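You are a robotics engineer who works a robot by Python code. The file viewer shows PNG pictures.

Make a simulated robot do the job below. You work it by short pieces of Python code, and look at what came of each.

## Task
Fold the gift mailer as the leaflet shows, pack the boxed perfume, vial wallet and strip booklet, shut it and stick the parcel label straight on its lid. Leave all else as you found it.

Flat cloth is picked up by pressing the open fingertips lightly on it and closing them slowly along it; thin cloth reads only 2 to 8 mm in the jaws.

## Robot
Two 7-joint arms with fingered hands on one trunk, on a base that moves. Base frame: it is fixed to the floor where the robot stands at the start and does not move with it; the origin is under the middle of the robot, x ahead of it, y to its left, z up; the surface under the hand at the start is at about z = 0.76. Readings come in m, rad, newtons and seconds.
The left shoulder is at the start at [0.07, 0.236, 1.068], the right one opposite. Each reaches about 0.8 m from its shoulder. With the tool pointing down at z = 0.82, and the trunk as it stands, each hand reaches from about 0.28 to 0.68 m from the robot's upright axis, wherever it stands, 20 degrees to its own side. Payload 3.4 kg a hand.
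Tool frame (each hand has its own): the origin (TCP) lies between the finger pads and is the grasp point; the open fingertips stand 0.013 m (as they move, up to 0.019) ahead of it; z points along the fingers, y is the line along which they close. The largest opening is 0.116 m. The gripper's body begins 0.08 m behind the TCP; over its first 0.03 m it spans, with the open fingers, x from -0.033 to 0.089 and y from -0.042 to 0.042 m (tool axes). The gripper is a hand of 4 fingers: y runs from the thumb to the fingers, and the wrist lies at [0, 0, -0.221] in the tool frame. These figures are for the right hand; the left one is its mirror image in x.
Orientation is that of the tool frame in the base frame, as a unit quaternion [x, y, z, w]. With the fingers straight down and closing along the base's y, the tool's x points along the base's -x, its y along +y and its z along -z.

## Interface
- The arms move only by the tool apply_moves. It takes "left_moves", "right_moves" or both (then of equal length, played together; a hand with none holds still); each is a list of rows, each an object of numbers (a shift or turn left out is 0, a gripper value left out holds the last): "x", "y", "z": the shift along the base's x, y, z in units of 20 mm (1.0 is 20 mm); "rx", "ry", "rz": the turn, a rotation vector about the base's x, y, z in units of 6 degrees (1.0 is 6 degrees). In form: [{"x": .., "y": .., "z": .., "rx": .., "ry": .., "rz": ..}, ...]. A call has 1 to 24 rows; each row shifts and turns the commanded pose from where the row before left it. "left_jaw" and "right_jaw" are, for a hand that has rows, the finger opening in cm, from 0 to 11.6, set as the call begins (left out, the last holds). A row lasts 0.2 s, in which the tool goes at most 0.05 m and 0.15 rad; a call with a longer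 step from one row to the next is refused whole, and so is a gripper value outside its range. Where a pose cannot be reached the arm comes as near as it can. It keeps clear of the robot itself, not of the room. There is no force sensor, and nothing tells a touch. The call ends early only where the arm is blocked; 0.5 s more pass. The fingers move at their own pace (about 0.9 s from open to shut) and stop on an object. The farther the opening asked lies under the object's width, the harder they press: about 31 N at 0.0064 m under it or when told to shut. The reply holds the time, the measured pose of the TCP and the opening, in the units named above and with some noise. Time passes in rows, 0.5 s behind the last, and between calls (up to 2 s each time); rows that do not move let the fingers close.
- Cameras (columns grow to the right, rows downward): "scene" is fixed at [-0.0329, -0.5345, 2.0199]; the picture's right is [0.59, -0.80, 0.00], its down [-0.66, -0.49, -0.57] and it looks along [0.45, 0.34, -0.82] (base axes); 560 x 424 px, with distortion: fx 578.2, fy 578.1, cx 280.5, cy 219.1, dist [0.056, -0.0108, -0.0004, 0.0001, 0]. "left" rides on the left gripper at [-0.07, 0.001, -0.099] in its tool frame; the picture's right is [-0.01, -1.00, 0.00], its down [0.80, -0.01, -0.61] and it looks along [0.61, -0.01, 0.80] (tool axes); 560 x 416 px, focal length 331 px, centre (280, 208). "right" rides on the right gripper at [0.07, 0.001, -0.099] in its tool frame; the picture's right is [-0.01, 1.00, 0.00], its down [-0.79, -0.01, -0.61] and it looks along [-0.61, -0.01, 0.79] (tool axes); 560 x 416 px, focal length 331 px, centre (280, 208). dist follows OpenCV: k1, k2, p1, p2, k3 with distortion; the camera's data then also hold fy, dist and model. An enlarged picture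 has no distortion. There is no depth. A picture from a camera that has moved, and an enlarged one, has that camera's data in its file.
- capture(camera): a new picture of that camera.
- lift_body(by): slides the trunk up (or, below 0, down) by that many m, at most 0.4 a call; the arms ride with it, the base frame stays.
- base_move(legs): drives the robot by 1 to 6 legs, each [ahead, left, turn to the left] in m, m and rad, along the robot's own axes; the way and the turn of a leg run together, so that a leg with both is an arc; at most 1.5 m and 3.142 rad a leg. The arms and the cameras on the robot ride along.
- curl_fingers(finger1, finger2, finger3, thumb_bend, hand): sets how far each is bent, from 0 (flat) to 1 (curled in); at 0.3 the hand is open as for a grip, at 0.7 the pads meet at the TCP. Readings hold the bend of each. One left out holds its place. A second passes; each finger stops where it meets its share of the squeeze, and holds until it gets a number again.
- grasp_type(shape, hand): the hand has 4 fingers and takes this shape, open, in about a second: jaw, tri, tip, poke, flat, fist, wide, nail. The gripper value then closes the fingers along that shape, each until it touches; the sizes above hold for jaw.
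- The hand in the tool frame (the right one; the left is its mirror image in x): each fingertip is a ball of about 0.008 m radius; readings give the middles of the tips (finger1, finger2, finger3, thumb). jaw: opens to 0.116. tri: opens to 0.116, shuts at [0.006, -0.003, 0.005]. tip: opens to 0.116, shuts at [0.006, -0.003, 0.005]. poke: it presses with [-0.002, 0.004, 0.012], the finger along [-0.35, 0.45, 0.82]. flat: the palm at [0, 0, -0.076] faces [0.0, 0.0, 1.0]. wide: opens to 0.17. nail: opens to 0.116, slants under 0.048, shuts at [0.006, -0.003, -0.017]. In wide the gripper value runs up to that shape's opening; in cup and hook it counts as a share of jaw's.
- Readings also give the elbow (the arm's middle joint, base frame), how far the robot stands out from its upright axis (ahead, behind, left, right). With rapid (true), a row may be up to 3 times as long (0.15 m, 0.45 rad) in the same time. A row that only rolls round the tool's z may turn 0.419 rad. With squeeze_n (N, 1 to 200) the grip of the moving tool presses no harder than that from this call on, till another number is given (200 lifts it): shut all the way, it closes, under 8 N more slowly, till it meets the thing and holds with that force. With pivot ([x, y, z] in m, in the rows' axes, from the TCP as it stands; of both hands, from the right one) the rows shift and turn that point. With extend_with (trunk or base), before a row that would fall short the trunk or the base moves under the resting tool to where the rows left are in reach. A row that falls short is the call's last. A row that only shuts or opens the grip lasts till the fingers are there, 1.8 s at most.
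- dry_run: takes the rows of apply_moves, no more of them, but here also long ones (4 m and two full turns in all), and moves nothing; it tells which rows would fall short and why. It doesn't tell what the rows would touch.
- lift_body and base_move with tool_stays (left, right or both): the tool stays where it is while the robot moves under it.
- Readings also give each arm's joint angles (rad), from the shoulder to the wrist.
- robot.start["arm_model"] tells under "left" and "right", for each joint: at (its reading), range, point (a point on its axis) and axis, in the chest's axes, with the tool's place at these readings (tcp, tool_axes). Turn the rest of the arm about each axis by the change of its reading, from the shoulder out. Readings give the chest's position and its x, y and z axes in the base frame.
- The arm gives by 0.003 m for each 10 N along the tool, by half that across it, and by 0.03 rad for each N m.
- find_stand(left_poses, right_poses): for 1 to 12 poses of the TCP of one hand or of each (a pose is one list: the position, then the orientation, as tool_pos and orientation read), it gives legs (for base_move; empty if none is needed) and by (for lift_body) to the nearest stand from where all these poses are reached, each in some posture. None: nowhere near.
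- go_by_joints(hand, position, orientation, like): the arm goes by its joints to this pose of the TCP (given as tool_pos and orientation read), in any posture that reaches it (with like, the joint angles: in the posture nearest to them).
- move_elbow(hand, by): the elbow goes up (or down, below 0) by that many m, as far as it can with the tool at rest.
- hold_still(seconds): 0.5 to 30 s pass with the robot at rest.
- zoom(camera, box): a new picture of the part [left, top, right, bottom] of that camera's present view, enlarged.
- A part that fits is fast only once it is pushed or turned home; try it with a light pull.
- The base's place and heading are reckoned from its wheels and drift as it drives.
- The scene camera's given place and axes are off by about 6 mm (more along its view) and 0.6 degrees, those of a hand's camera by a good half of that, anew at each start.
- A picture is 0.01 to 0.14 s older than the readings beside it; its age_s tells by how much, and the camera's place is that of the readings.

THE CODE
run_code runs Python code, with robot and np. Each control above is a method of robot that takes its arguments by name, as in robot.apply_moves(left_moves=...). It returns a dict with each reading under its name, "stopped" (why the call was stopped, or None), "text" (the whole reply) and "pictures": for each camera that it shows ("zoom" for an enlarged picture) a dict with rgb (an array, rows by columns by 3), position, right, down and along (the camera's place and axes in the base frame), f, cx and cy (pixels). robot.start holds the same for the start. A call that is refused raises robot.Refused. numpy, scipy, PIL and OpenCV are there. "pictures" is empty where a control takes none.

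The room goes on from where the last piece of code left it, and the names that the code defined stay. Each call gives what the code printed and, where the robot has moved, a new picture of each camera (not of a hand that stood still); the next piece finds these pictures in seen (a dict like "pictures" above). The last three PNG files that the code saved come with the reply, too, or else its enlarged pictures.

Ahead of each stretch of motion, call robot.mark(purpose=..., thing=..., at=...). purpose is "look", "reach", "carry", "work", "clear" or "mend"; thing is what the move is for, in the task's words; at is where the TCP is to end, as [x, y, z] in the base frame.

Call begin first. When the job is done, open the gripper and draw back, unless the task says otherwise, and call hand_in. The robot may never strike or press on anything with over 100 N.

Request:
begin()

```text
The code runs in /workdir/runs/start0.
clock: 0.0
left_tool_pos: [0.3963, 0.2789, 1.044]
left_orientation: [0.001, 1.0, 0.0, -0.001]
left_width: 0.1158
left_shape: jaw
left_bend: [0.3, 0.3, 0.3, 0.3]
left_fingertips: [[-0.0185, 0.0649, 0.0043], [0.0193, 0.0667, 0.005], [0.0186, -0.0662, 0.0054], [-0.0187, -0.066, 0.0048]]
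left_joint angles: [1.97, 1.119, -1.389, 1.902, -1.203, 2.011, -0.688]
left_elbow: [0.1987, 0.4705, 1.1282]
right_tool_pos: [0.5455, -0.1561, 1.0445]
right_orientation: [0.0, 1.0, 0.0, -0.001]
right_width: 0.1158
right_shape: jaw
right_bend: [0.3, 0.3, 0.3, 0.3]
right_fingertips: [[0.0189, 0.0661, 0.0048], [-0.0196, 0.0657, 0.0041], [-0.0187, -0.0661, 0.0052], [0.0188, -0.0656, 0.0043]]
right_joint angles: [1.803, 0.414, -1.274, 1.124, 1.6, -2.012, -0.824]
right_elbow: [0.319, -0.3206, 1.139]
trunk travel left (down, up): [-0.575, 0.365]
robot x, y, heading: [-0.0016, -0.0011, -0.0]
stands out: [0.597, 0.263, 0.539, 0.394]
chest position: [0.0031, 0.0013, 1.0692]
chest axes: [[1.0, 0.0, -0.0029], [0.0, 1.0, -0.0006], [0.0029, 0.0006, 1.0]]
at 0 s; pictures: scene, right, left
```

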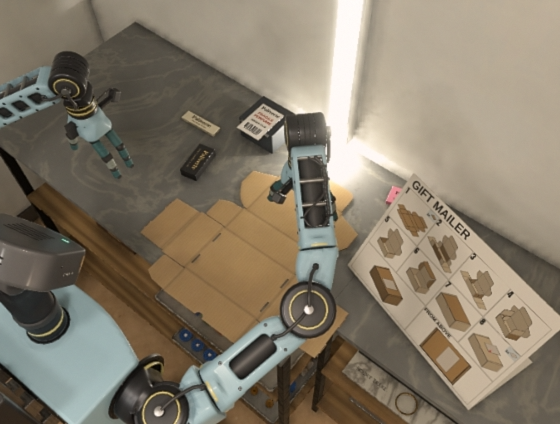

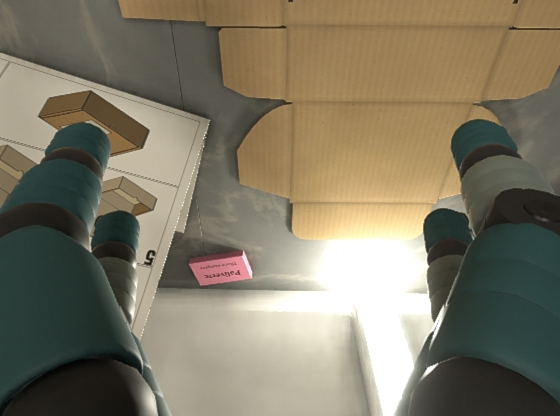

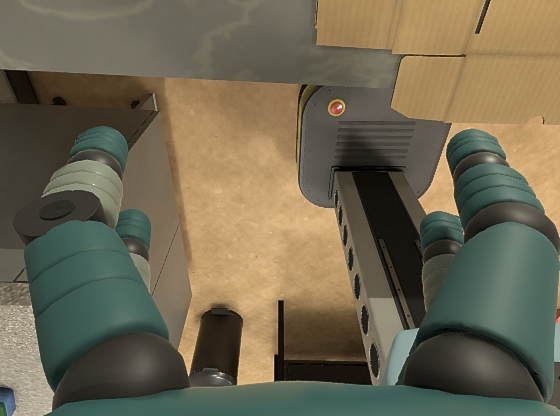

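```python
from PIL import Image
def Z(cam, box, name=None):
    r = robot.zoom(camera=cam, box=box)
    p = r['pictures']['zoom']
    if name: Image.fromarray(p['rgb']).save(name)
    return p
p=Z('scene',[340,165,560,415],'a.png')
print(p['rgb'].shape, {k:v for k,v in p.items() if k!='rgb'})
p=Z('scene',[160,80,310,195],'b.png')
p=Z('scene',[130,160,370,380],'c.png')
print(robot.start.keys())
print(robot.start['arm_model'])
```

```text
(420, 560, 3) {'position': array([-0.0329, -0.5345,  2.0199]), 'right': array([ 0.595 , -0.8037,  0.    ]), 'down': array([-0.6626, -0.4905, -0.566 ]), 'along': array([ 0.4549,  0.3367, -0.8244]), 'f': 976.4, 'cx': 67.1, 'cy': 91.2, 'age_s': 0.039}
dict_keys(['stopped', 'text', 'clock', 'left_tool_pos', 'left_orientation', 'left_width', 'left_shape', 'left_bend', 'left_fingertips', 'left_joint angles', 'left_elbow', 'right_tool_pos', 'right_orientation', 'right_width', 'right_shape', 'right_bend', 'right_fingertips', 'right_joint angles', 'right_elbow', 'trunk travel left (down, up)', 'robot x, y, heading', 'stands out', 'chest position', 'chest axes', 'pictures', 'arm_model'])
{'left': {'at': [1.97065, 1.11911, -1.38946, 1.90276, -1.20218, 2.01114, -0.68714], 'range': [[-1.15192, 2.96706], [-0.40143, 2.56563], [-2.56563, 2.56563], [0.03491, 2.51327], [-2.86234, 2.86234], [-2.00713, 2.00713], [-3.00197, 3.00197]], 'point': [[0.0669, 0.1685, 0.0004], [0.0669, 0.2354, 0.0004], [0.0998, 0.3092, 0.0145], [0.198, 0.4691, 0.0621], [0.2714, 0.4216, 0.1132], [0.3895, 0.2772, 0.2016], [0.3897, 0.2772, 0.1466]], 'axis': [[0.0, -1.0, -0.0006], [-0.392, -0.0006, 0.92], [-0.4016, -0.8996, -0.1717], [0.5348, -0.0782, -0.8413], [-0.572, 0.6994, -0.4286], [0.7729, 0.6345, 0.0041], [-0.0048, -0.0006, 1.0]], 'slides': [False, False, False, False, False, False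, False], 'tcp': [0.3905, 0.2774, -0.0198], 'tool_axes': [[-1.0, -0.0003, -0.0048], [-0.0003, 1.0, 0.0006], [0.0048, 0.0006, -1.0]]}, 'right': {'at': [1.80258, 0.41417, -1.27339, 1.12364, 1.59977, -2.01184, -0.82362], 'range': [[-1.15192, 2.96706], [-0.40143, 2.56563], [-2.56563, 2.56563], [0.03491, 2.51327], [-2.86234, 2.86234], [-2.00713, 2.00713], [-3.00197, 3.00197]], 'point': [[0.0669, -0.1699, 0.0002], [0.0669, -0.2368, 0.0001], [0.14, -0.2698, 0.0176], [0.3192, -0.3218, 0.069], [0.4026, -0.2833, 0.1116], [0.539, -0.1564, 0.2004], [0.5393, -0.1564, 0.1454]], 'axis': [[0.0, -1.0, -0.0006], [0.2325, 0.0006, -0.9726], [0.8904, -0.4026, 0.2126], [-0.337, -0.2688, 0.9023], [0.661, 0.6149, 0.4301], [0.6799, -0.7333, 0.0035], [0.0049, -0.0002, -1.0]], 'slides': [False, False, False, False, False, False, False], 'tcp': [0.5401, -0.1565, -0.021], 'tool_axes': [[-1.0, -0.0005, -0.0049], [-0.0005, 1.0, -0.0002], [0.0049, -0.0002, -1.0]]}}
at 0 s; pictures: a.png, b.png, c.png
```

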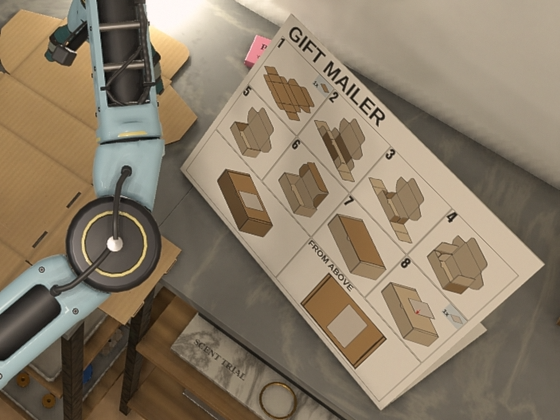

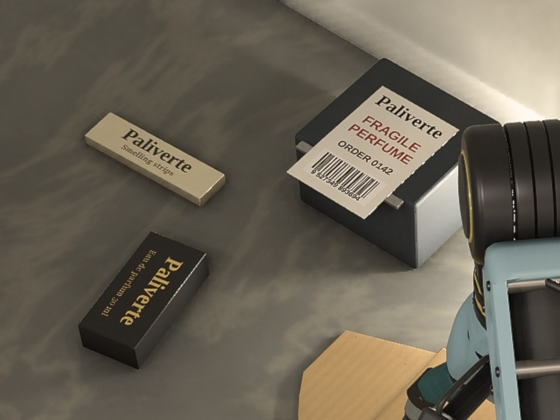

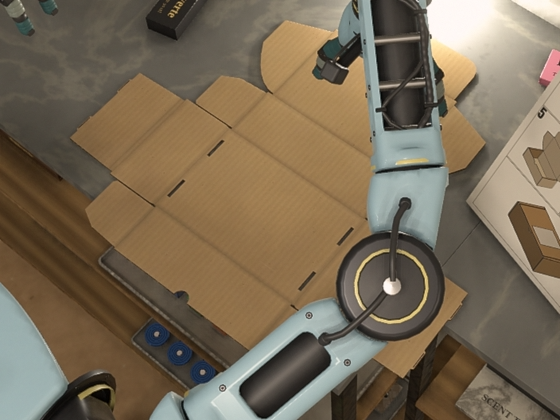

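```python
import cv2
def ZZ(cam, box, name, s=2):
    p=Z(cam,box)
    im=cv2.resize(p['rgb'],None,fx=s,fy=s,interpolation=cv2.INTER_CUBIC)
    Image.fromarray(im).save(name)
    return p
ZZ('scene',[380,190,473,260],'a.png')
ZZ('scene',[445,250,538,345],'b.png')
ZZ('scene',[365,225,458,315],'c.png')
```

```text
at 0 s; pictures: a.png, b.png, c.png
```

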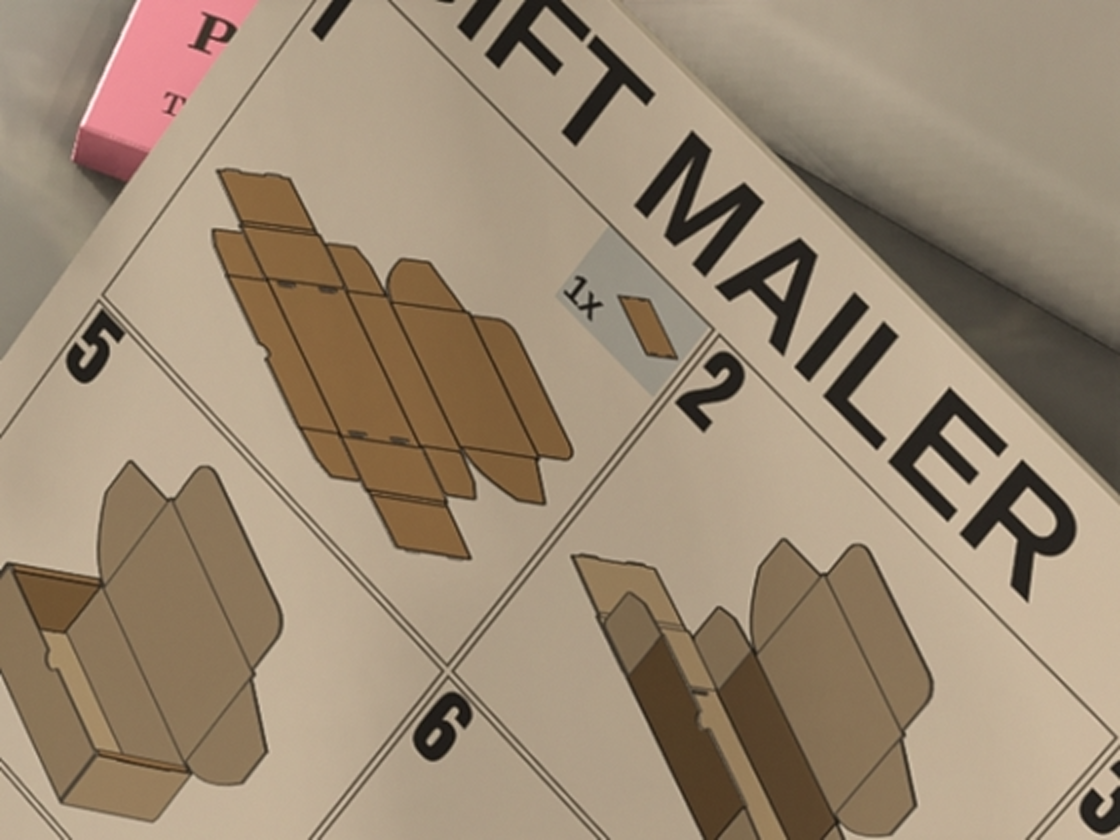

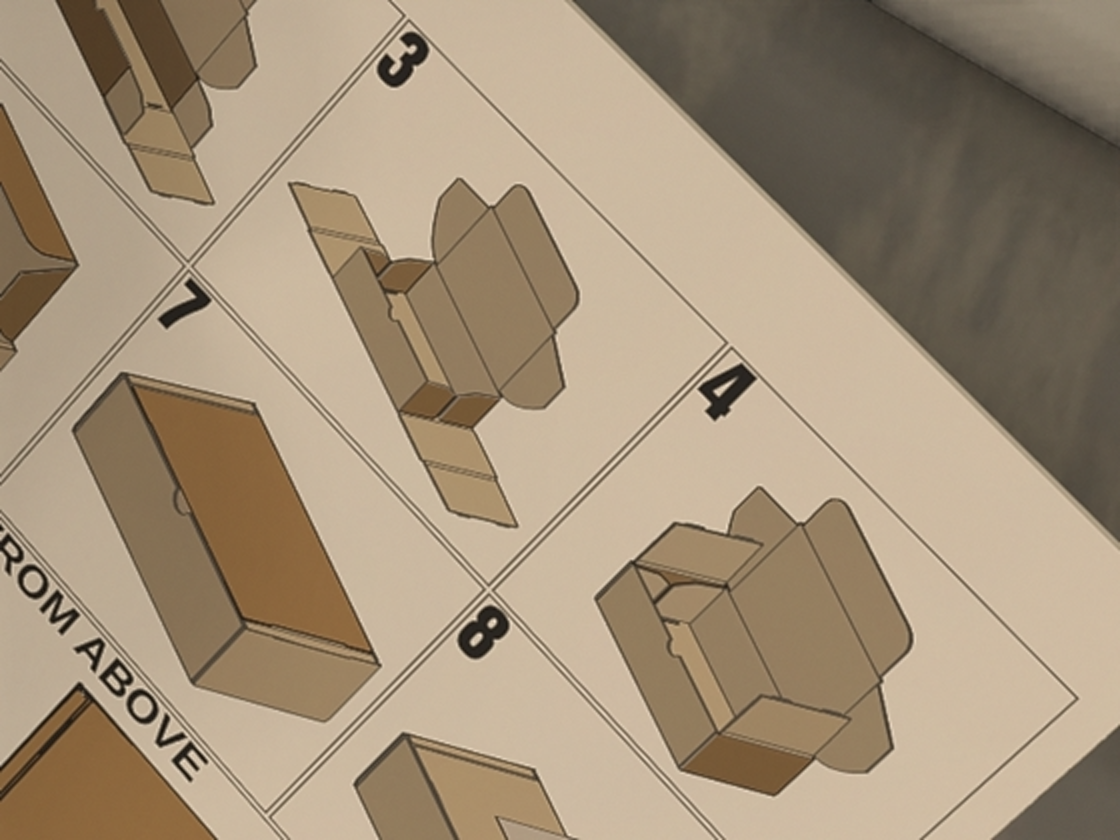

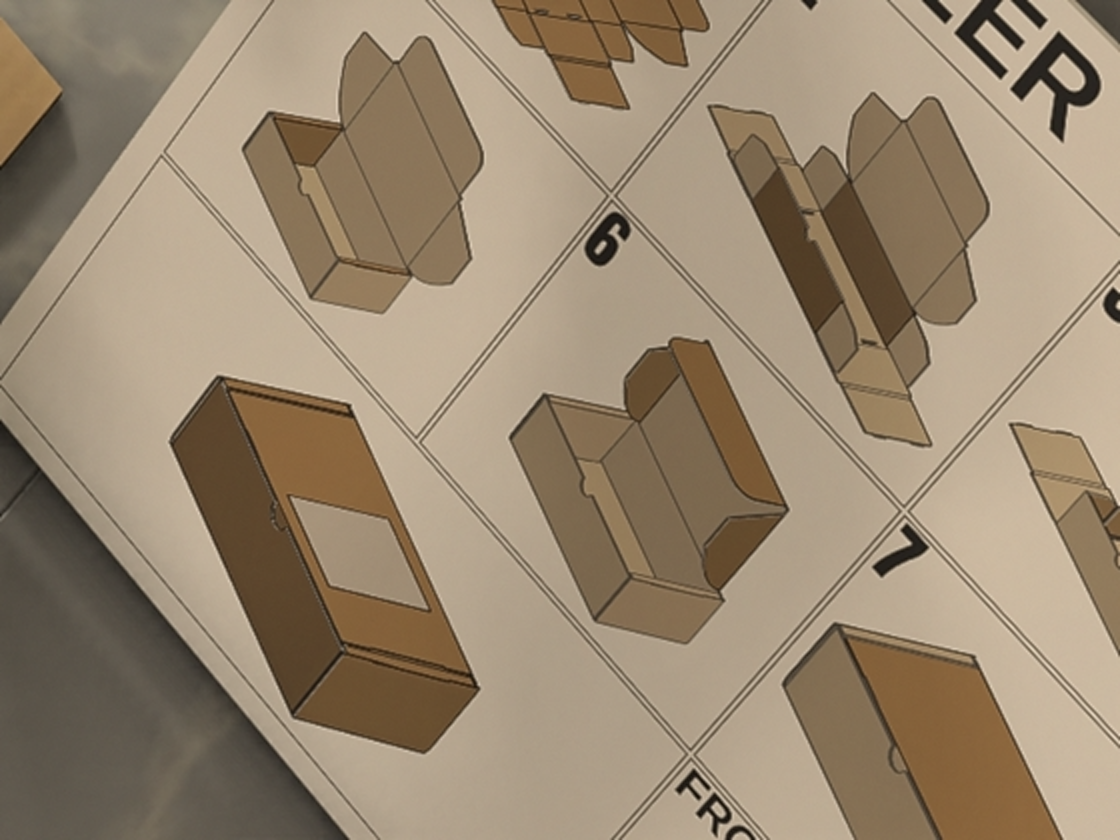

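```python
ZZ('scene',[410,315,520,395],'a.png')
ZZ('scene',[420,260,513,335],'b.png')
ZZ('right',[0,40,230,250],'c.png')
```

```text
at 0 s; pictures: a.png, b.png, c.png
```

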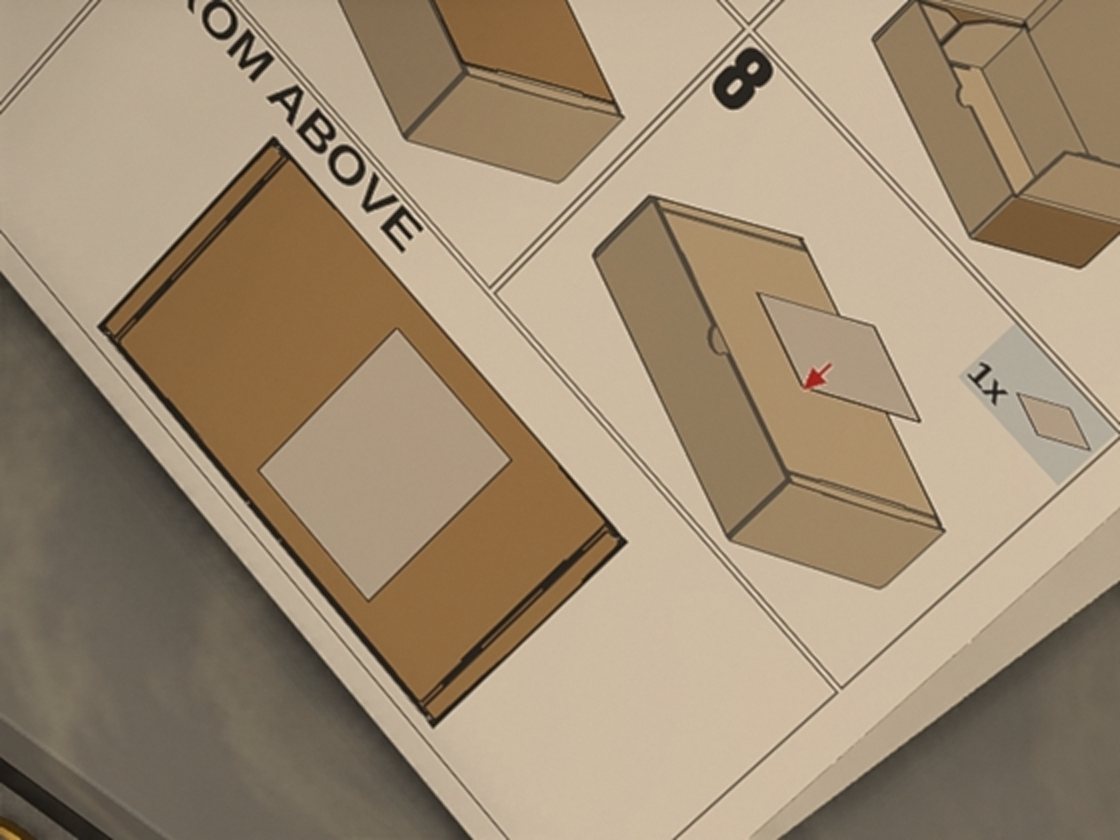

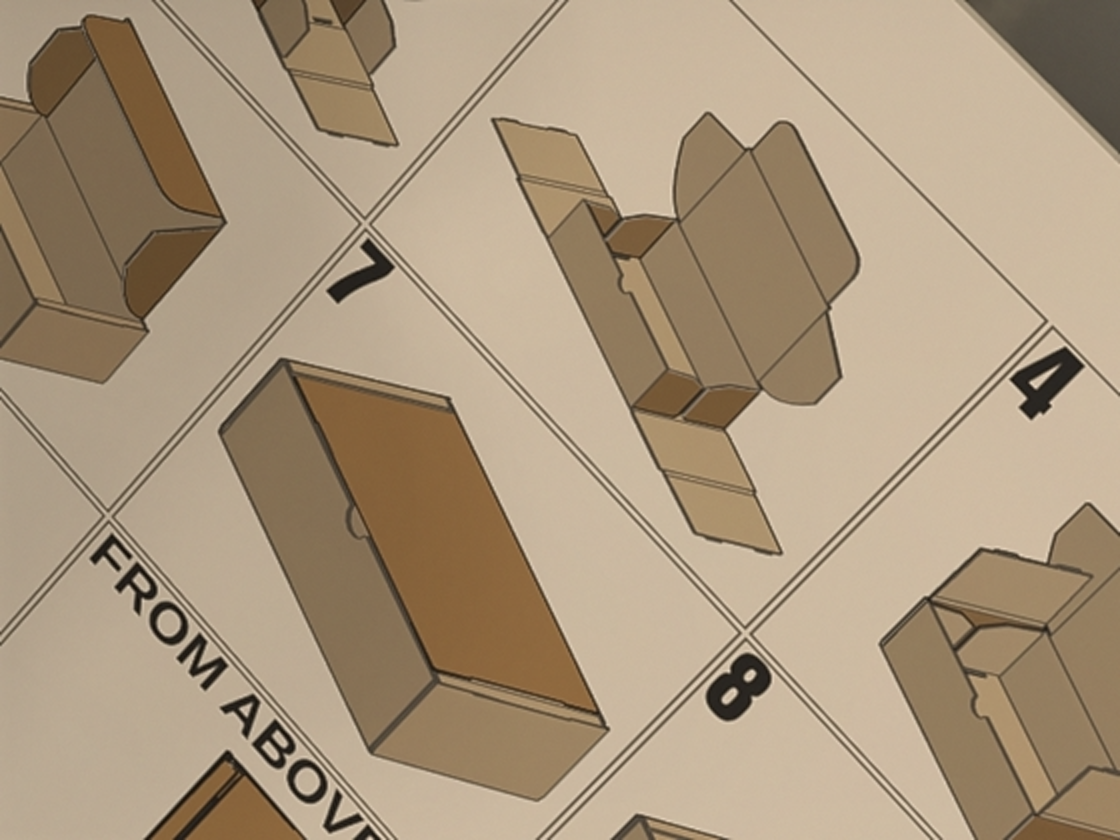

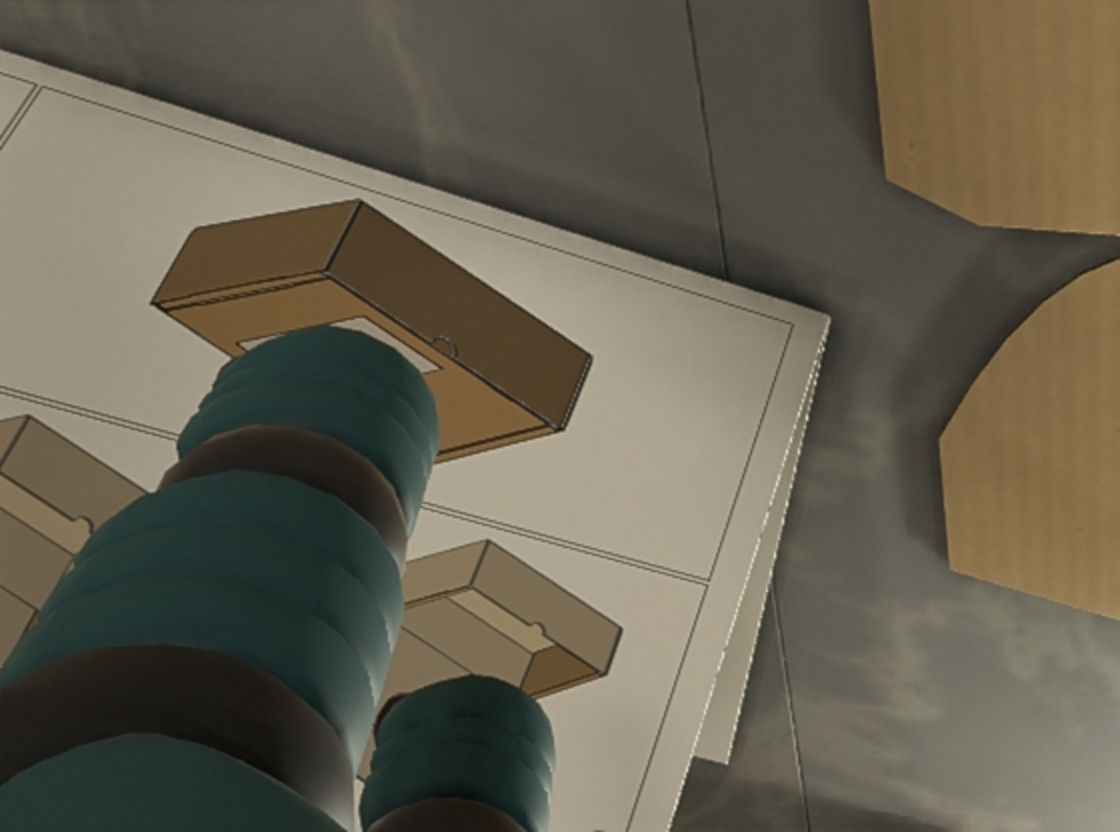

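```python
def proj(p, P):
    P=np.asarray(P,float)
    d=P-np.asarray(p['position'])
    x=d@np.asarray(p['right']); y=d@np.asarray(p['down']); z=d@np.asarray(p['along'])
    x=x/z; y=y/z
    if 'dist' in p and p['dist'] is not None:
        k1,k2,p1,p2,k3=p['dist']; r2=x*x+y*y
        rad=1+k1*r2+k2*r2**2+k3*r2**3
        x,y=x*rad+2*p1*x*y+p2*(r2+2*x*x), y*rad+p1*(r2+2*y*y)+2*p2*x*y
    u=p['f']*x+p['cx']; v=p.get('fy',p['f'])*y+p['cy']
    u=np.where(z>0,u,-1e4)
    return np.stack([u,v],-1)
def ray(p,u,v):
    x=(u-p['cx'])/p['f']; y=(v-p['cy'])/p.get('fy',p['f'])
    if 'dist' in p and p['dist'] is not None:
        x,y=cv2.undistortPoints(np.array([[[x,y]]],float),np.eye(3),np.array(p['dist'],float))[0,0]
    d=np.asarray(p['along'])+x*np.asarray(p['right'])+y*np.asarray(p['down'])
    return np.asarray(p['position']), d/np.linalg.norm(d)
def hit(p,u,v,z=0.76,ax=2):
    o,d=ray(p,u,v); return o+d*(z-o[ax])/d[ax]
def top(ps,x0,x1,y0,y1,z=0.76,s=1500,name=None,grid=0.05):
    # picture: up=+x, left=+y
    if isinstance(ps,dict): ps=[ps]
    H=int((x1-x0)*s);W=int((y1-y0)*s)
    X=x1-(np.arange(H)+.5)/s; Y=y1-(np.arange(W)+.5)/s
    P=np.stack([np.repeat(X[:,None],W,1),np.repeat(Y[None],H,0),np.full((H,W),z)],-1)
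    out=np.zeros((H,W,3),np.uint8)
    for p in ps:
        uv=proj(p,P).astype(np.float32)
        im=cv2.remap(p['rgb'],uv[...,0]-.5,uv[...,1]-.5,cv2.INTER_CUBIC)
        h,w=p['rgb'].shape[:2]
        m=(uv[...,0]>1)&(uv[...,0]<w-1)&(uv[...,1]>1)&(uv[...,1]<h-1)
        out[m]=im[m]
    if grid:
        ov=out.copy()
        for x in np.arange(np.ceil(x0/grid)*grid,x1,grid):
            r=int((x1-x)*s); cv2.line(ov,(0,r),(W,r),(0,255,255),1); cv2.putText(out,'%.2f'%x,(2,r-2),0,.4,(255,255,0),1); cv2.putText(ov,'%.2f'%x,(2,r-2),0,.4,(255,255,0),1)
        for y in np.arange(np.ceil(y0/grid)*grid,y1,grid):
            c=int((y1-y)*s); cv2.line(ov,(c,0),(c,H),(0,255,255),1); cv2.putText(out,'%.2f'%y,(c+2,12),0,.4,(255,255,0),1); cv2.putText(ov,'%.2f'%y,(c+2,12),0,.4,(255,255,0),1)
        out=cv2.addWeighted(out,.7,ov,.3,0)
    if name: Image.fromarray(out).save(name)
    return out
def tiles(cam,box,n,m):
    ps=[]
    l,t,r,b=box
    for i in range(n):
        for j in range(m):
            w=(r-l)/n;h=(b-t)/m
            ps.append(Z(cam,[max(0,int(l+i*w-4)),max(0,int(t+j*h-4)),min(560,int(l+(i+1)*w+4)),min(416,int(t+(j+1)*h+4))]))
    return ps
S0=robot.start['pictures']
print({k:v for k,v in S0['scene'].items() if k!='rgb'})
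sc0=[S0['scene']]+tiles('scene',[120,80,420,380],3,4)
top(sc0,0.2,0.95,-0.5,0.4,name='a.png',s=1300)
r0=[S0['right']]+tiles('right',[100,0,560,300],2,2)
top(r0,0.2,0.95,-0.5,0.4,name='b.png',s=1300)
l0=[S0['left']]+tiles('left',[280,0,560,150],1,1)
top(l0,0.2,0.95,-0.5,0.4,name='c.png',s=1300);
```

```text
{'position': array([-0.0329, -0.5345,  2.0199]), 'right': array([ 0.595 , -0.8037,  0.    ]), 'down': array([-0.6626, -0.4905, -0.566 ]), 'along': array([ 0.4549,  0.3367, -0.8244]), 'f': 578.2, 'cx': 280.5, 'cy': 219.1, 'fy': 578.1, 'dist': array([ 0.056 , -0.0108, -0.0004,  0.0001,  0.    ]), 'model': 'radial', 'age_s': 0.039}
at 0 s; pictures: a.png, b.png, c.png
```

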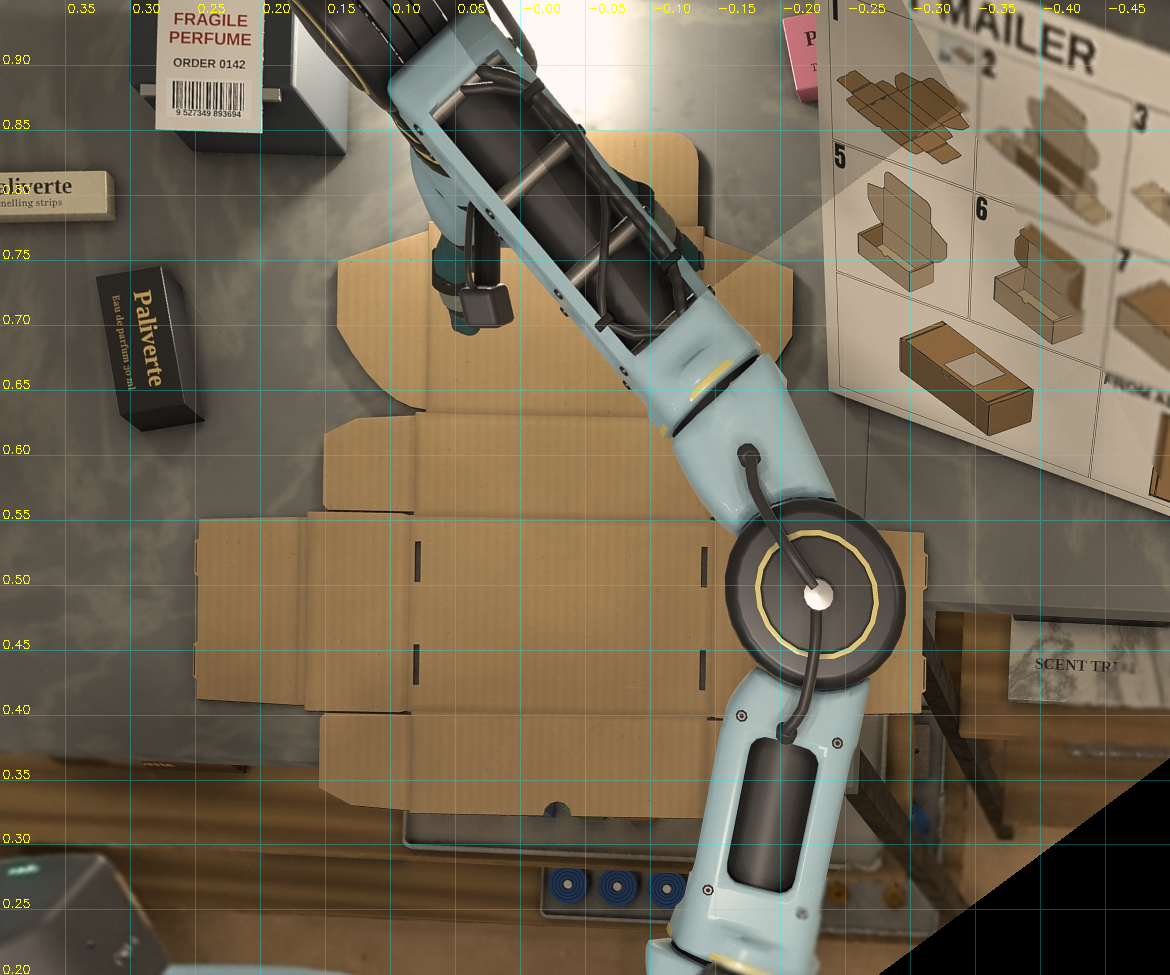

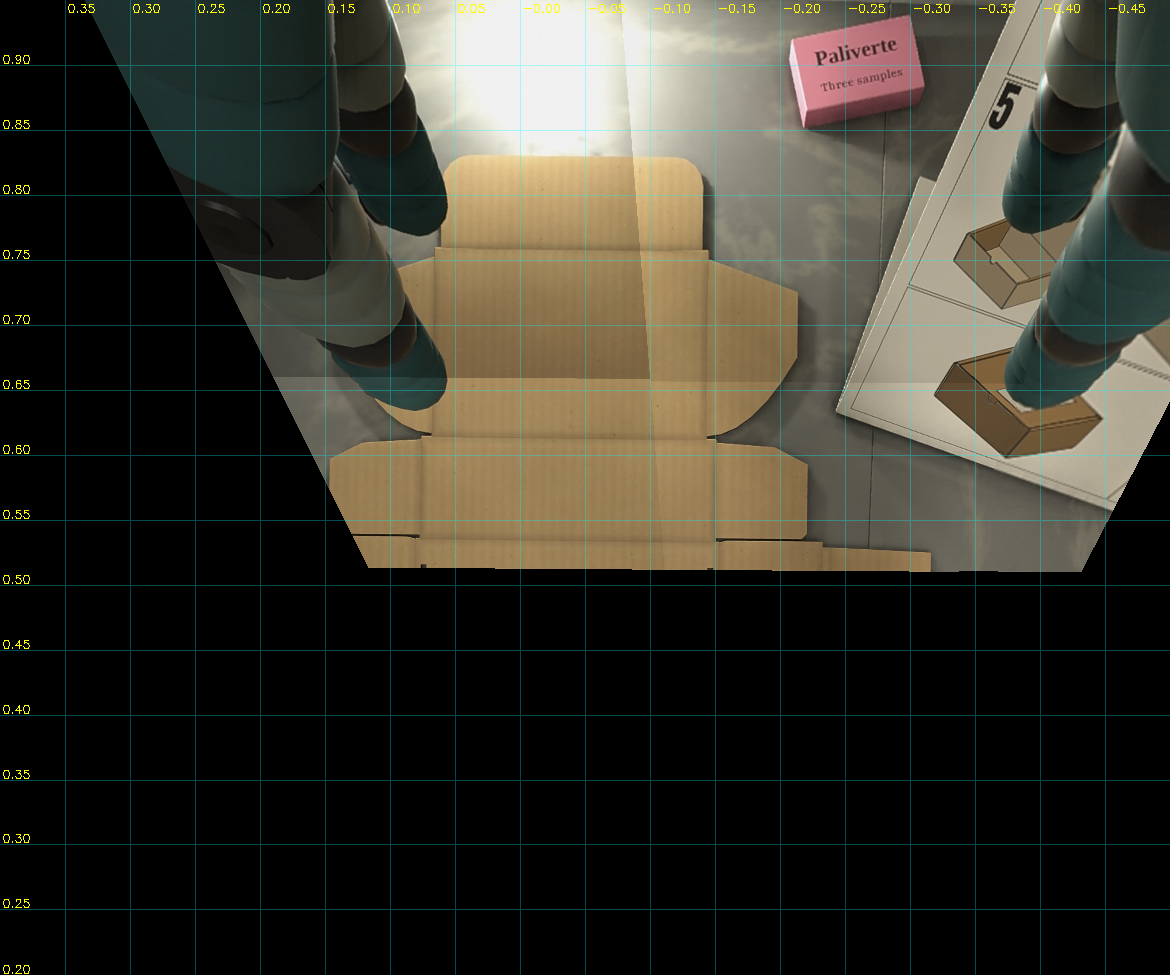

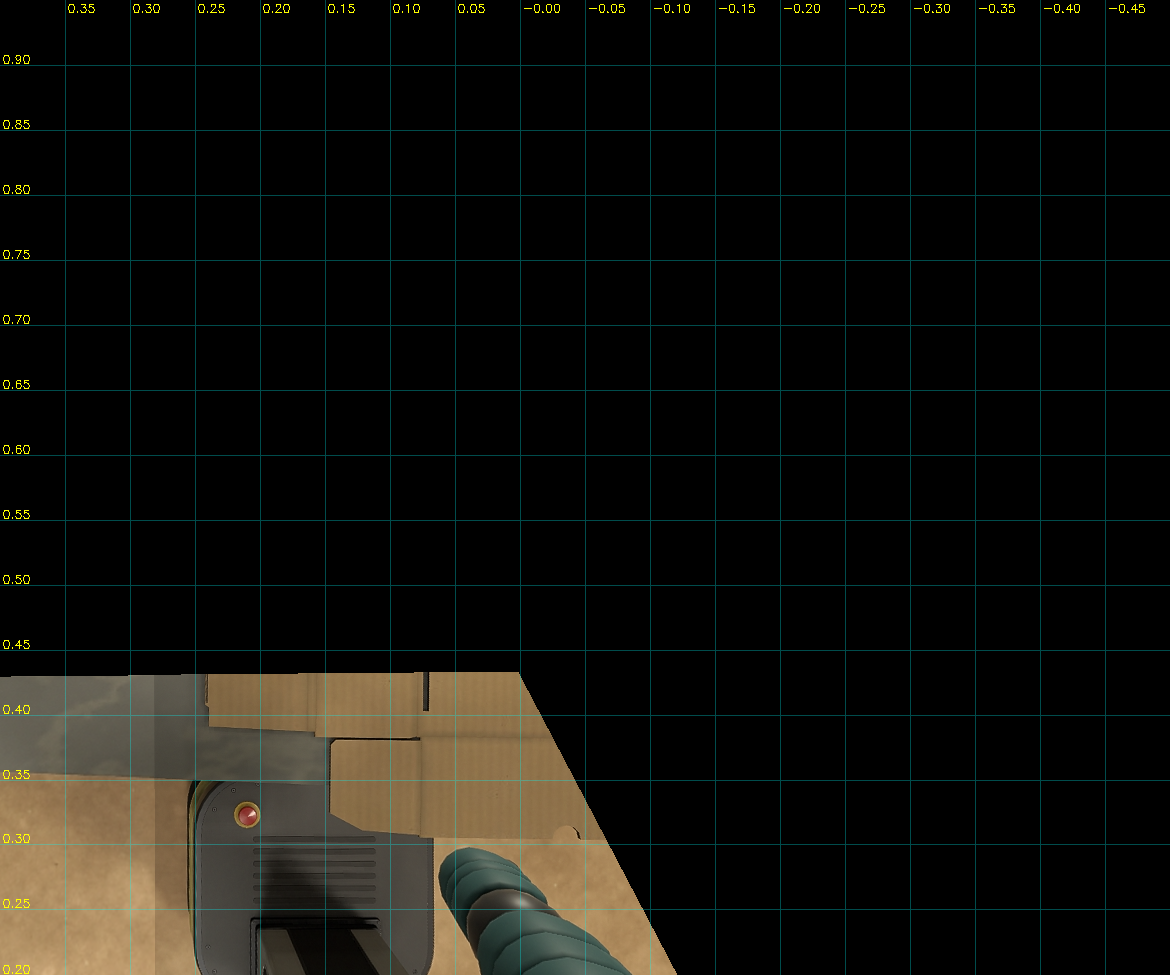

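```python
ZZ('scene',[130,180,223,250],'a.png')
ZZ('scene',[200,160,293,230],'b.png')
ZZ('scene',[290,290,383,360],'c.png')
```

```text
at 0 s; pictures: a.png, b.png, c.png
```

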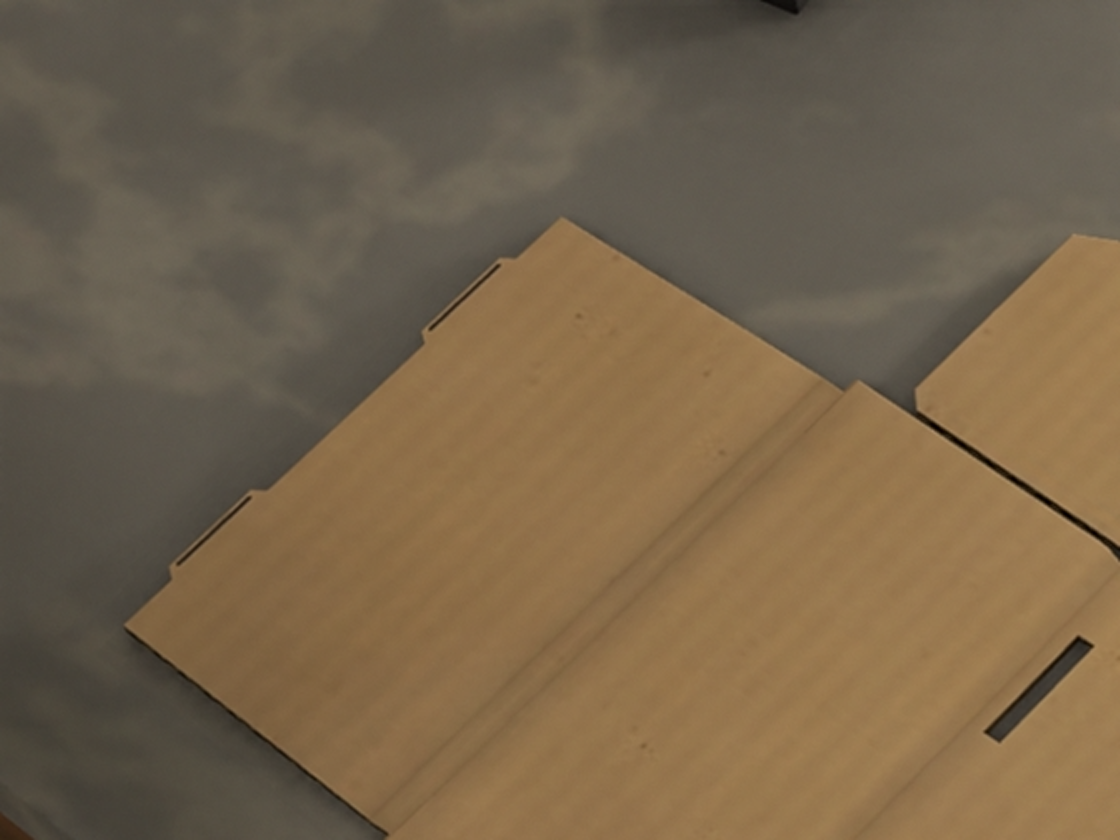

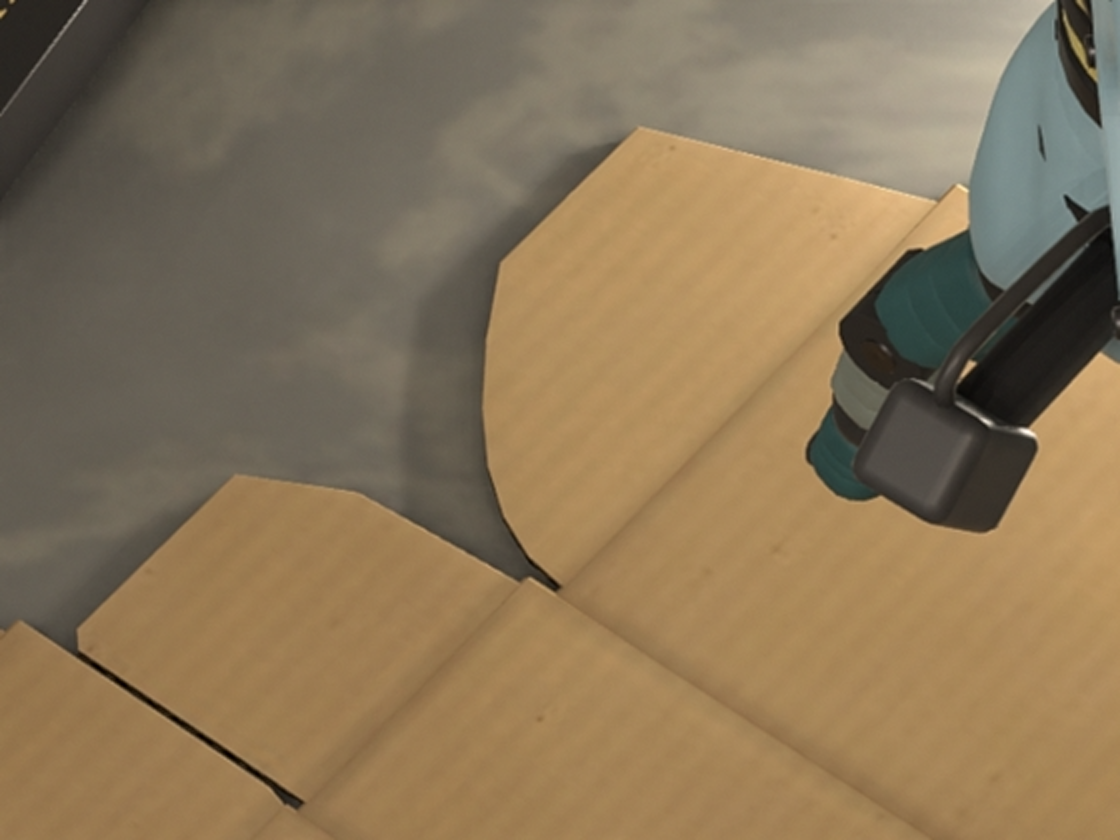

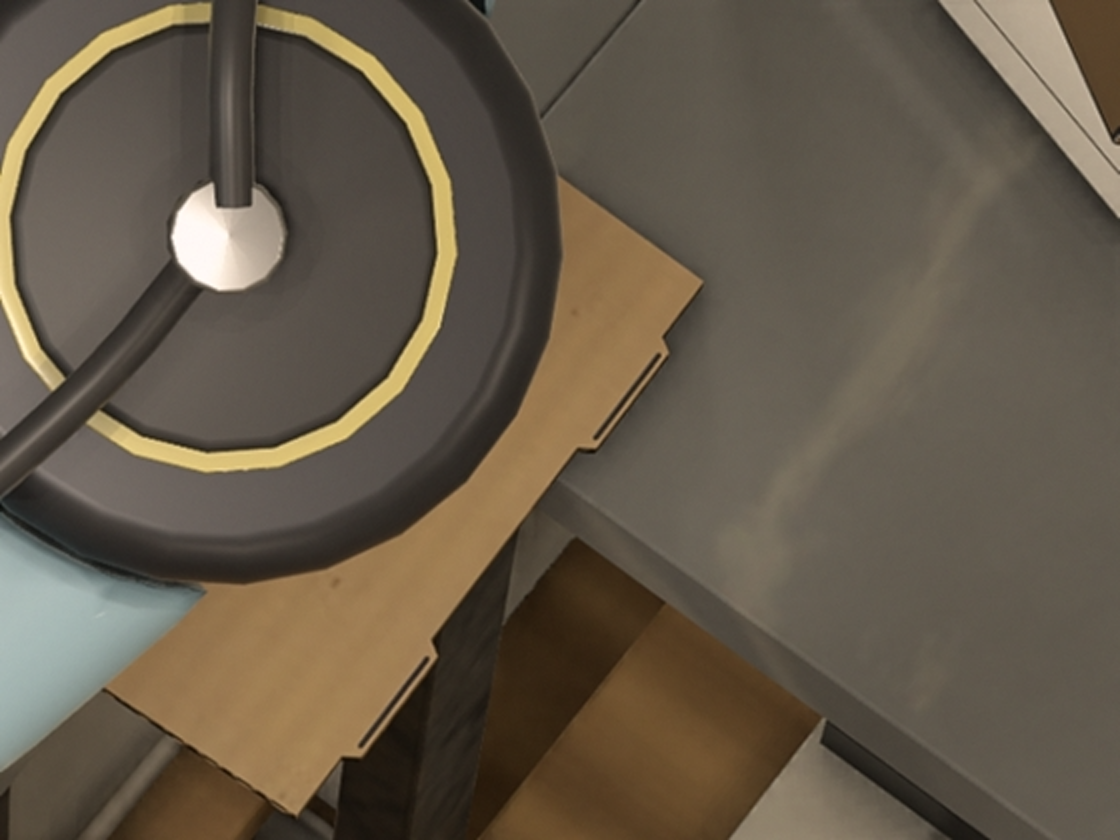

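```python
ZZ('right',[100,0,380,260],'a.png')
ZZ('left',[300,0,560,150],'b.png')
ZZ('scene',[220,88,313,158],'c.png')
```

```text
at 0 s; pictures: a.png, b.png, c.png
```

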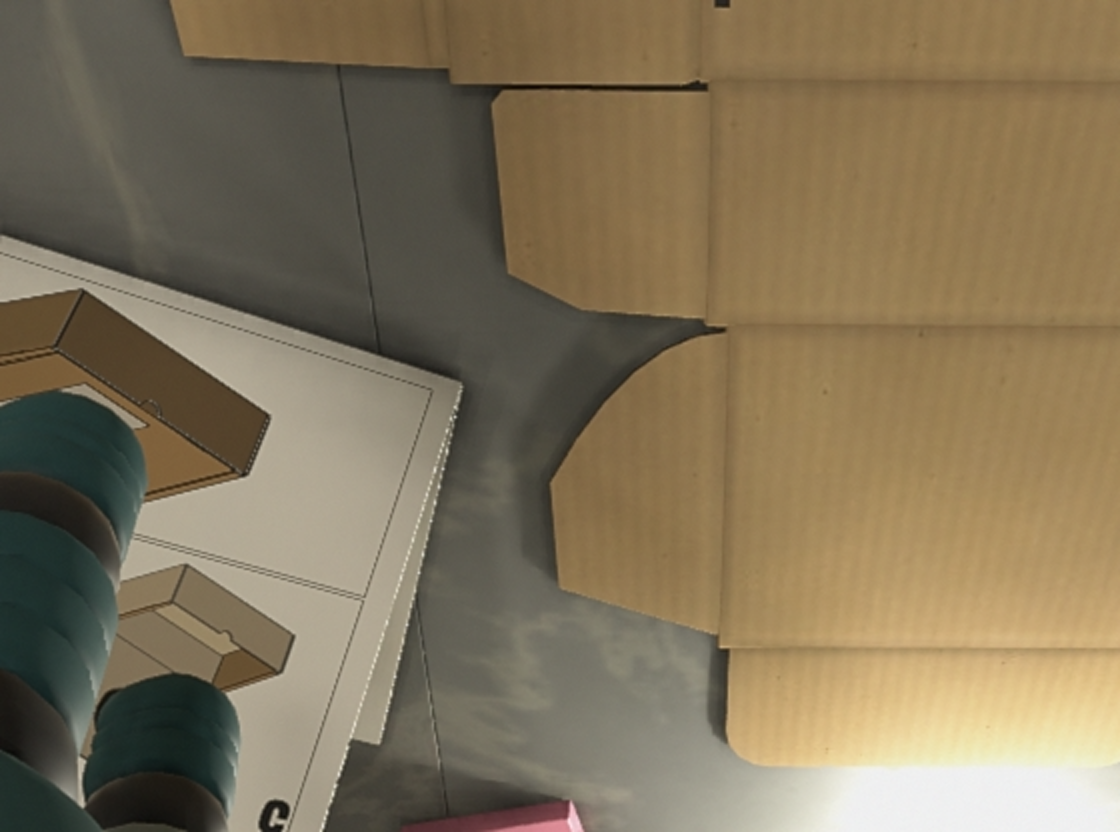

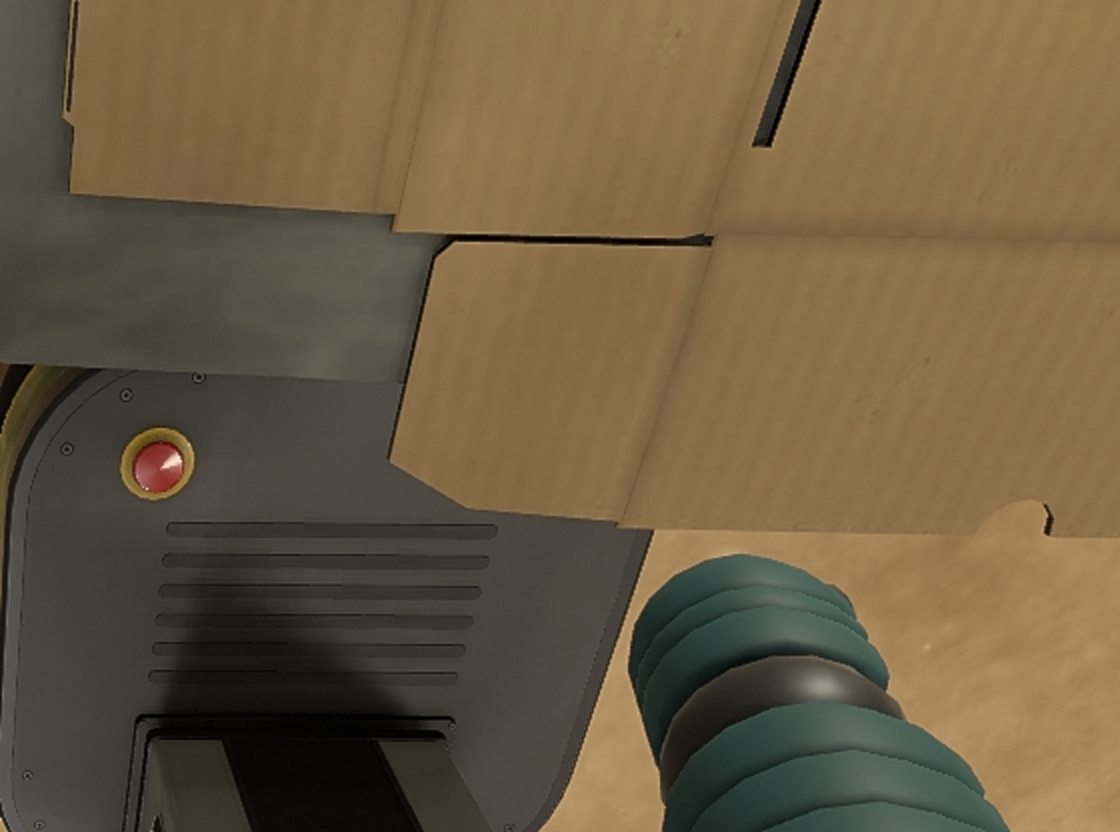

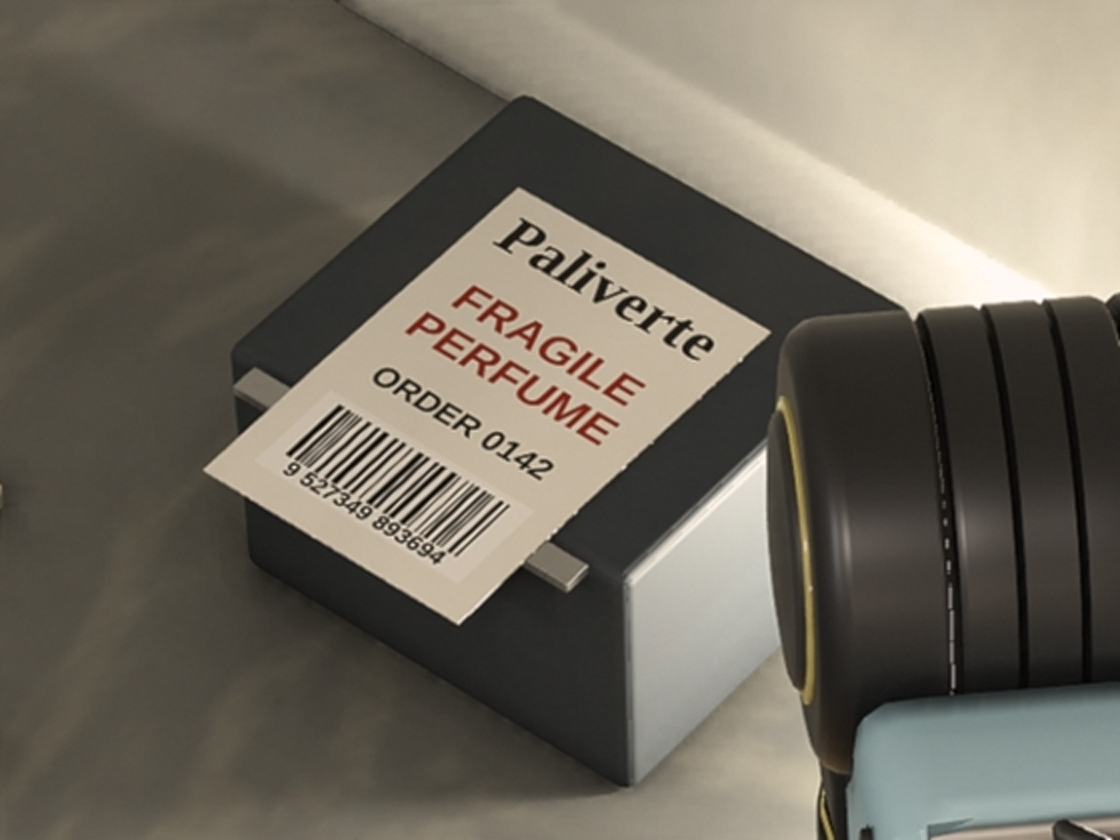

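```python
ZZ('scene',[45,80,165,185],'a.png')
ZZ('scene',[0,150,330,424],'b.png')
ZZ('left',[0,0,560,416],'c.png')
```

```text
at 0 s; pictures: a.png, b.png, c.png
```

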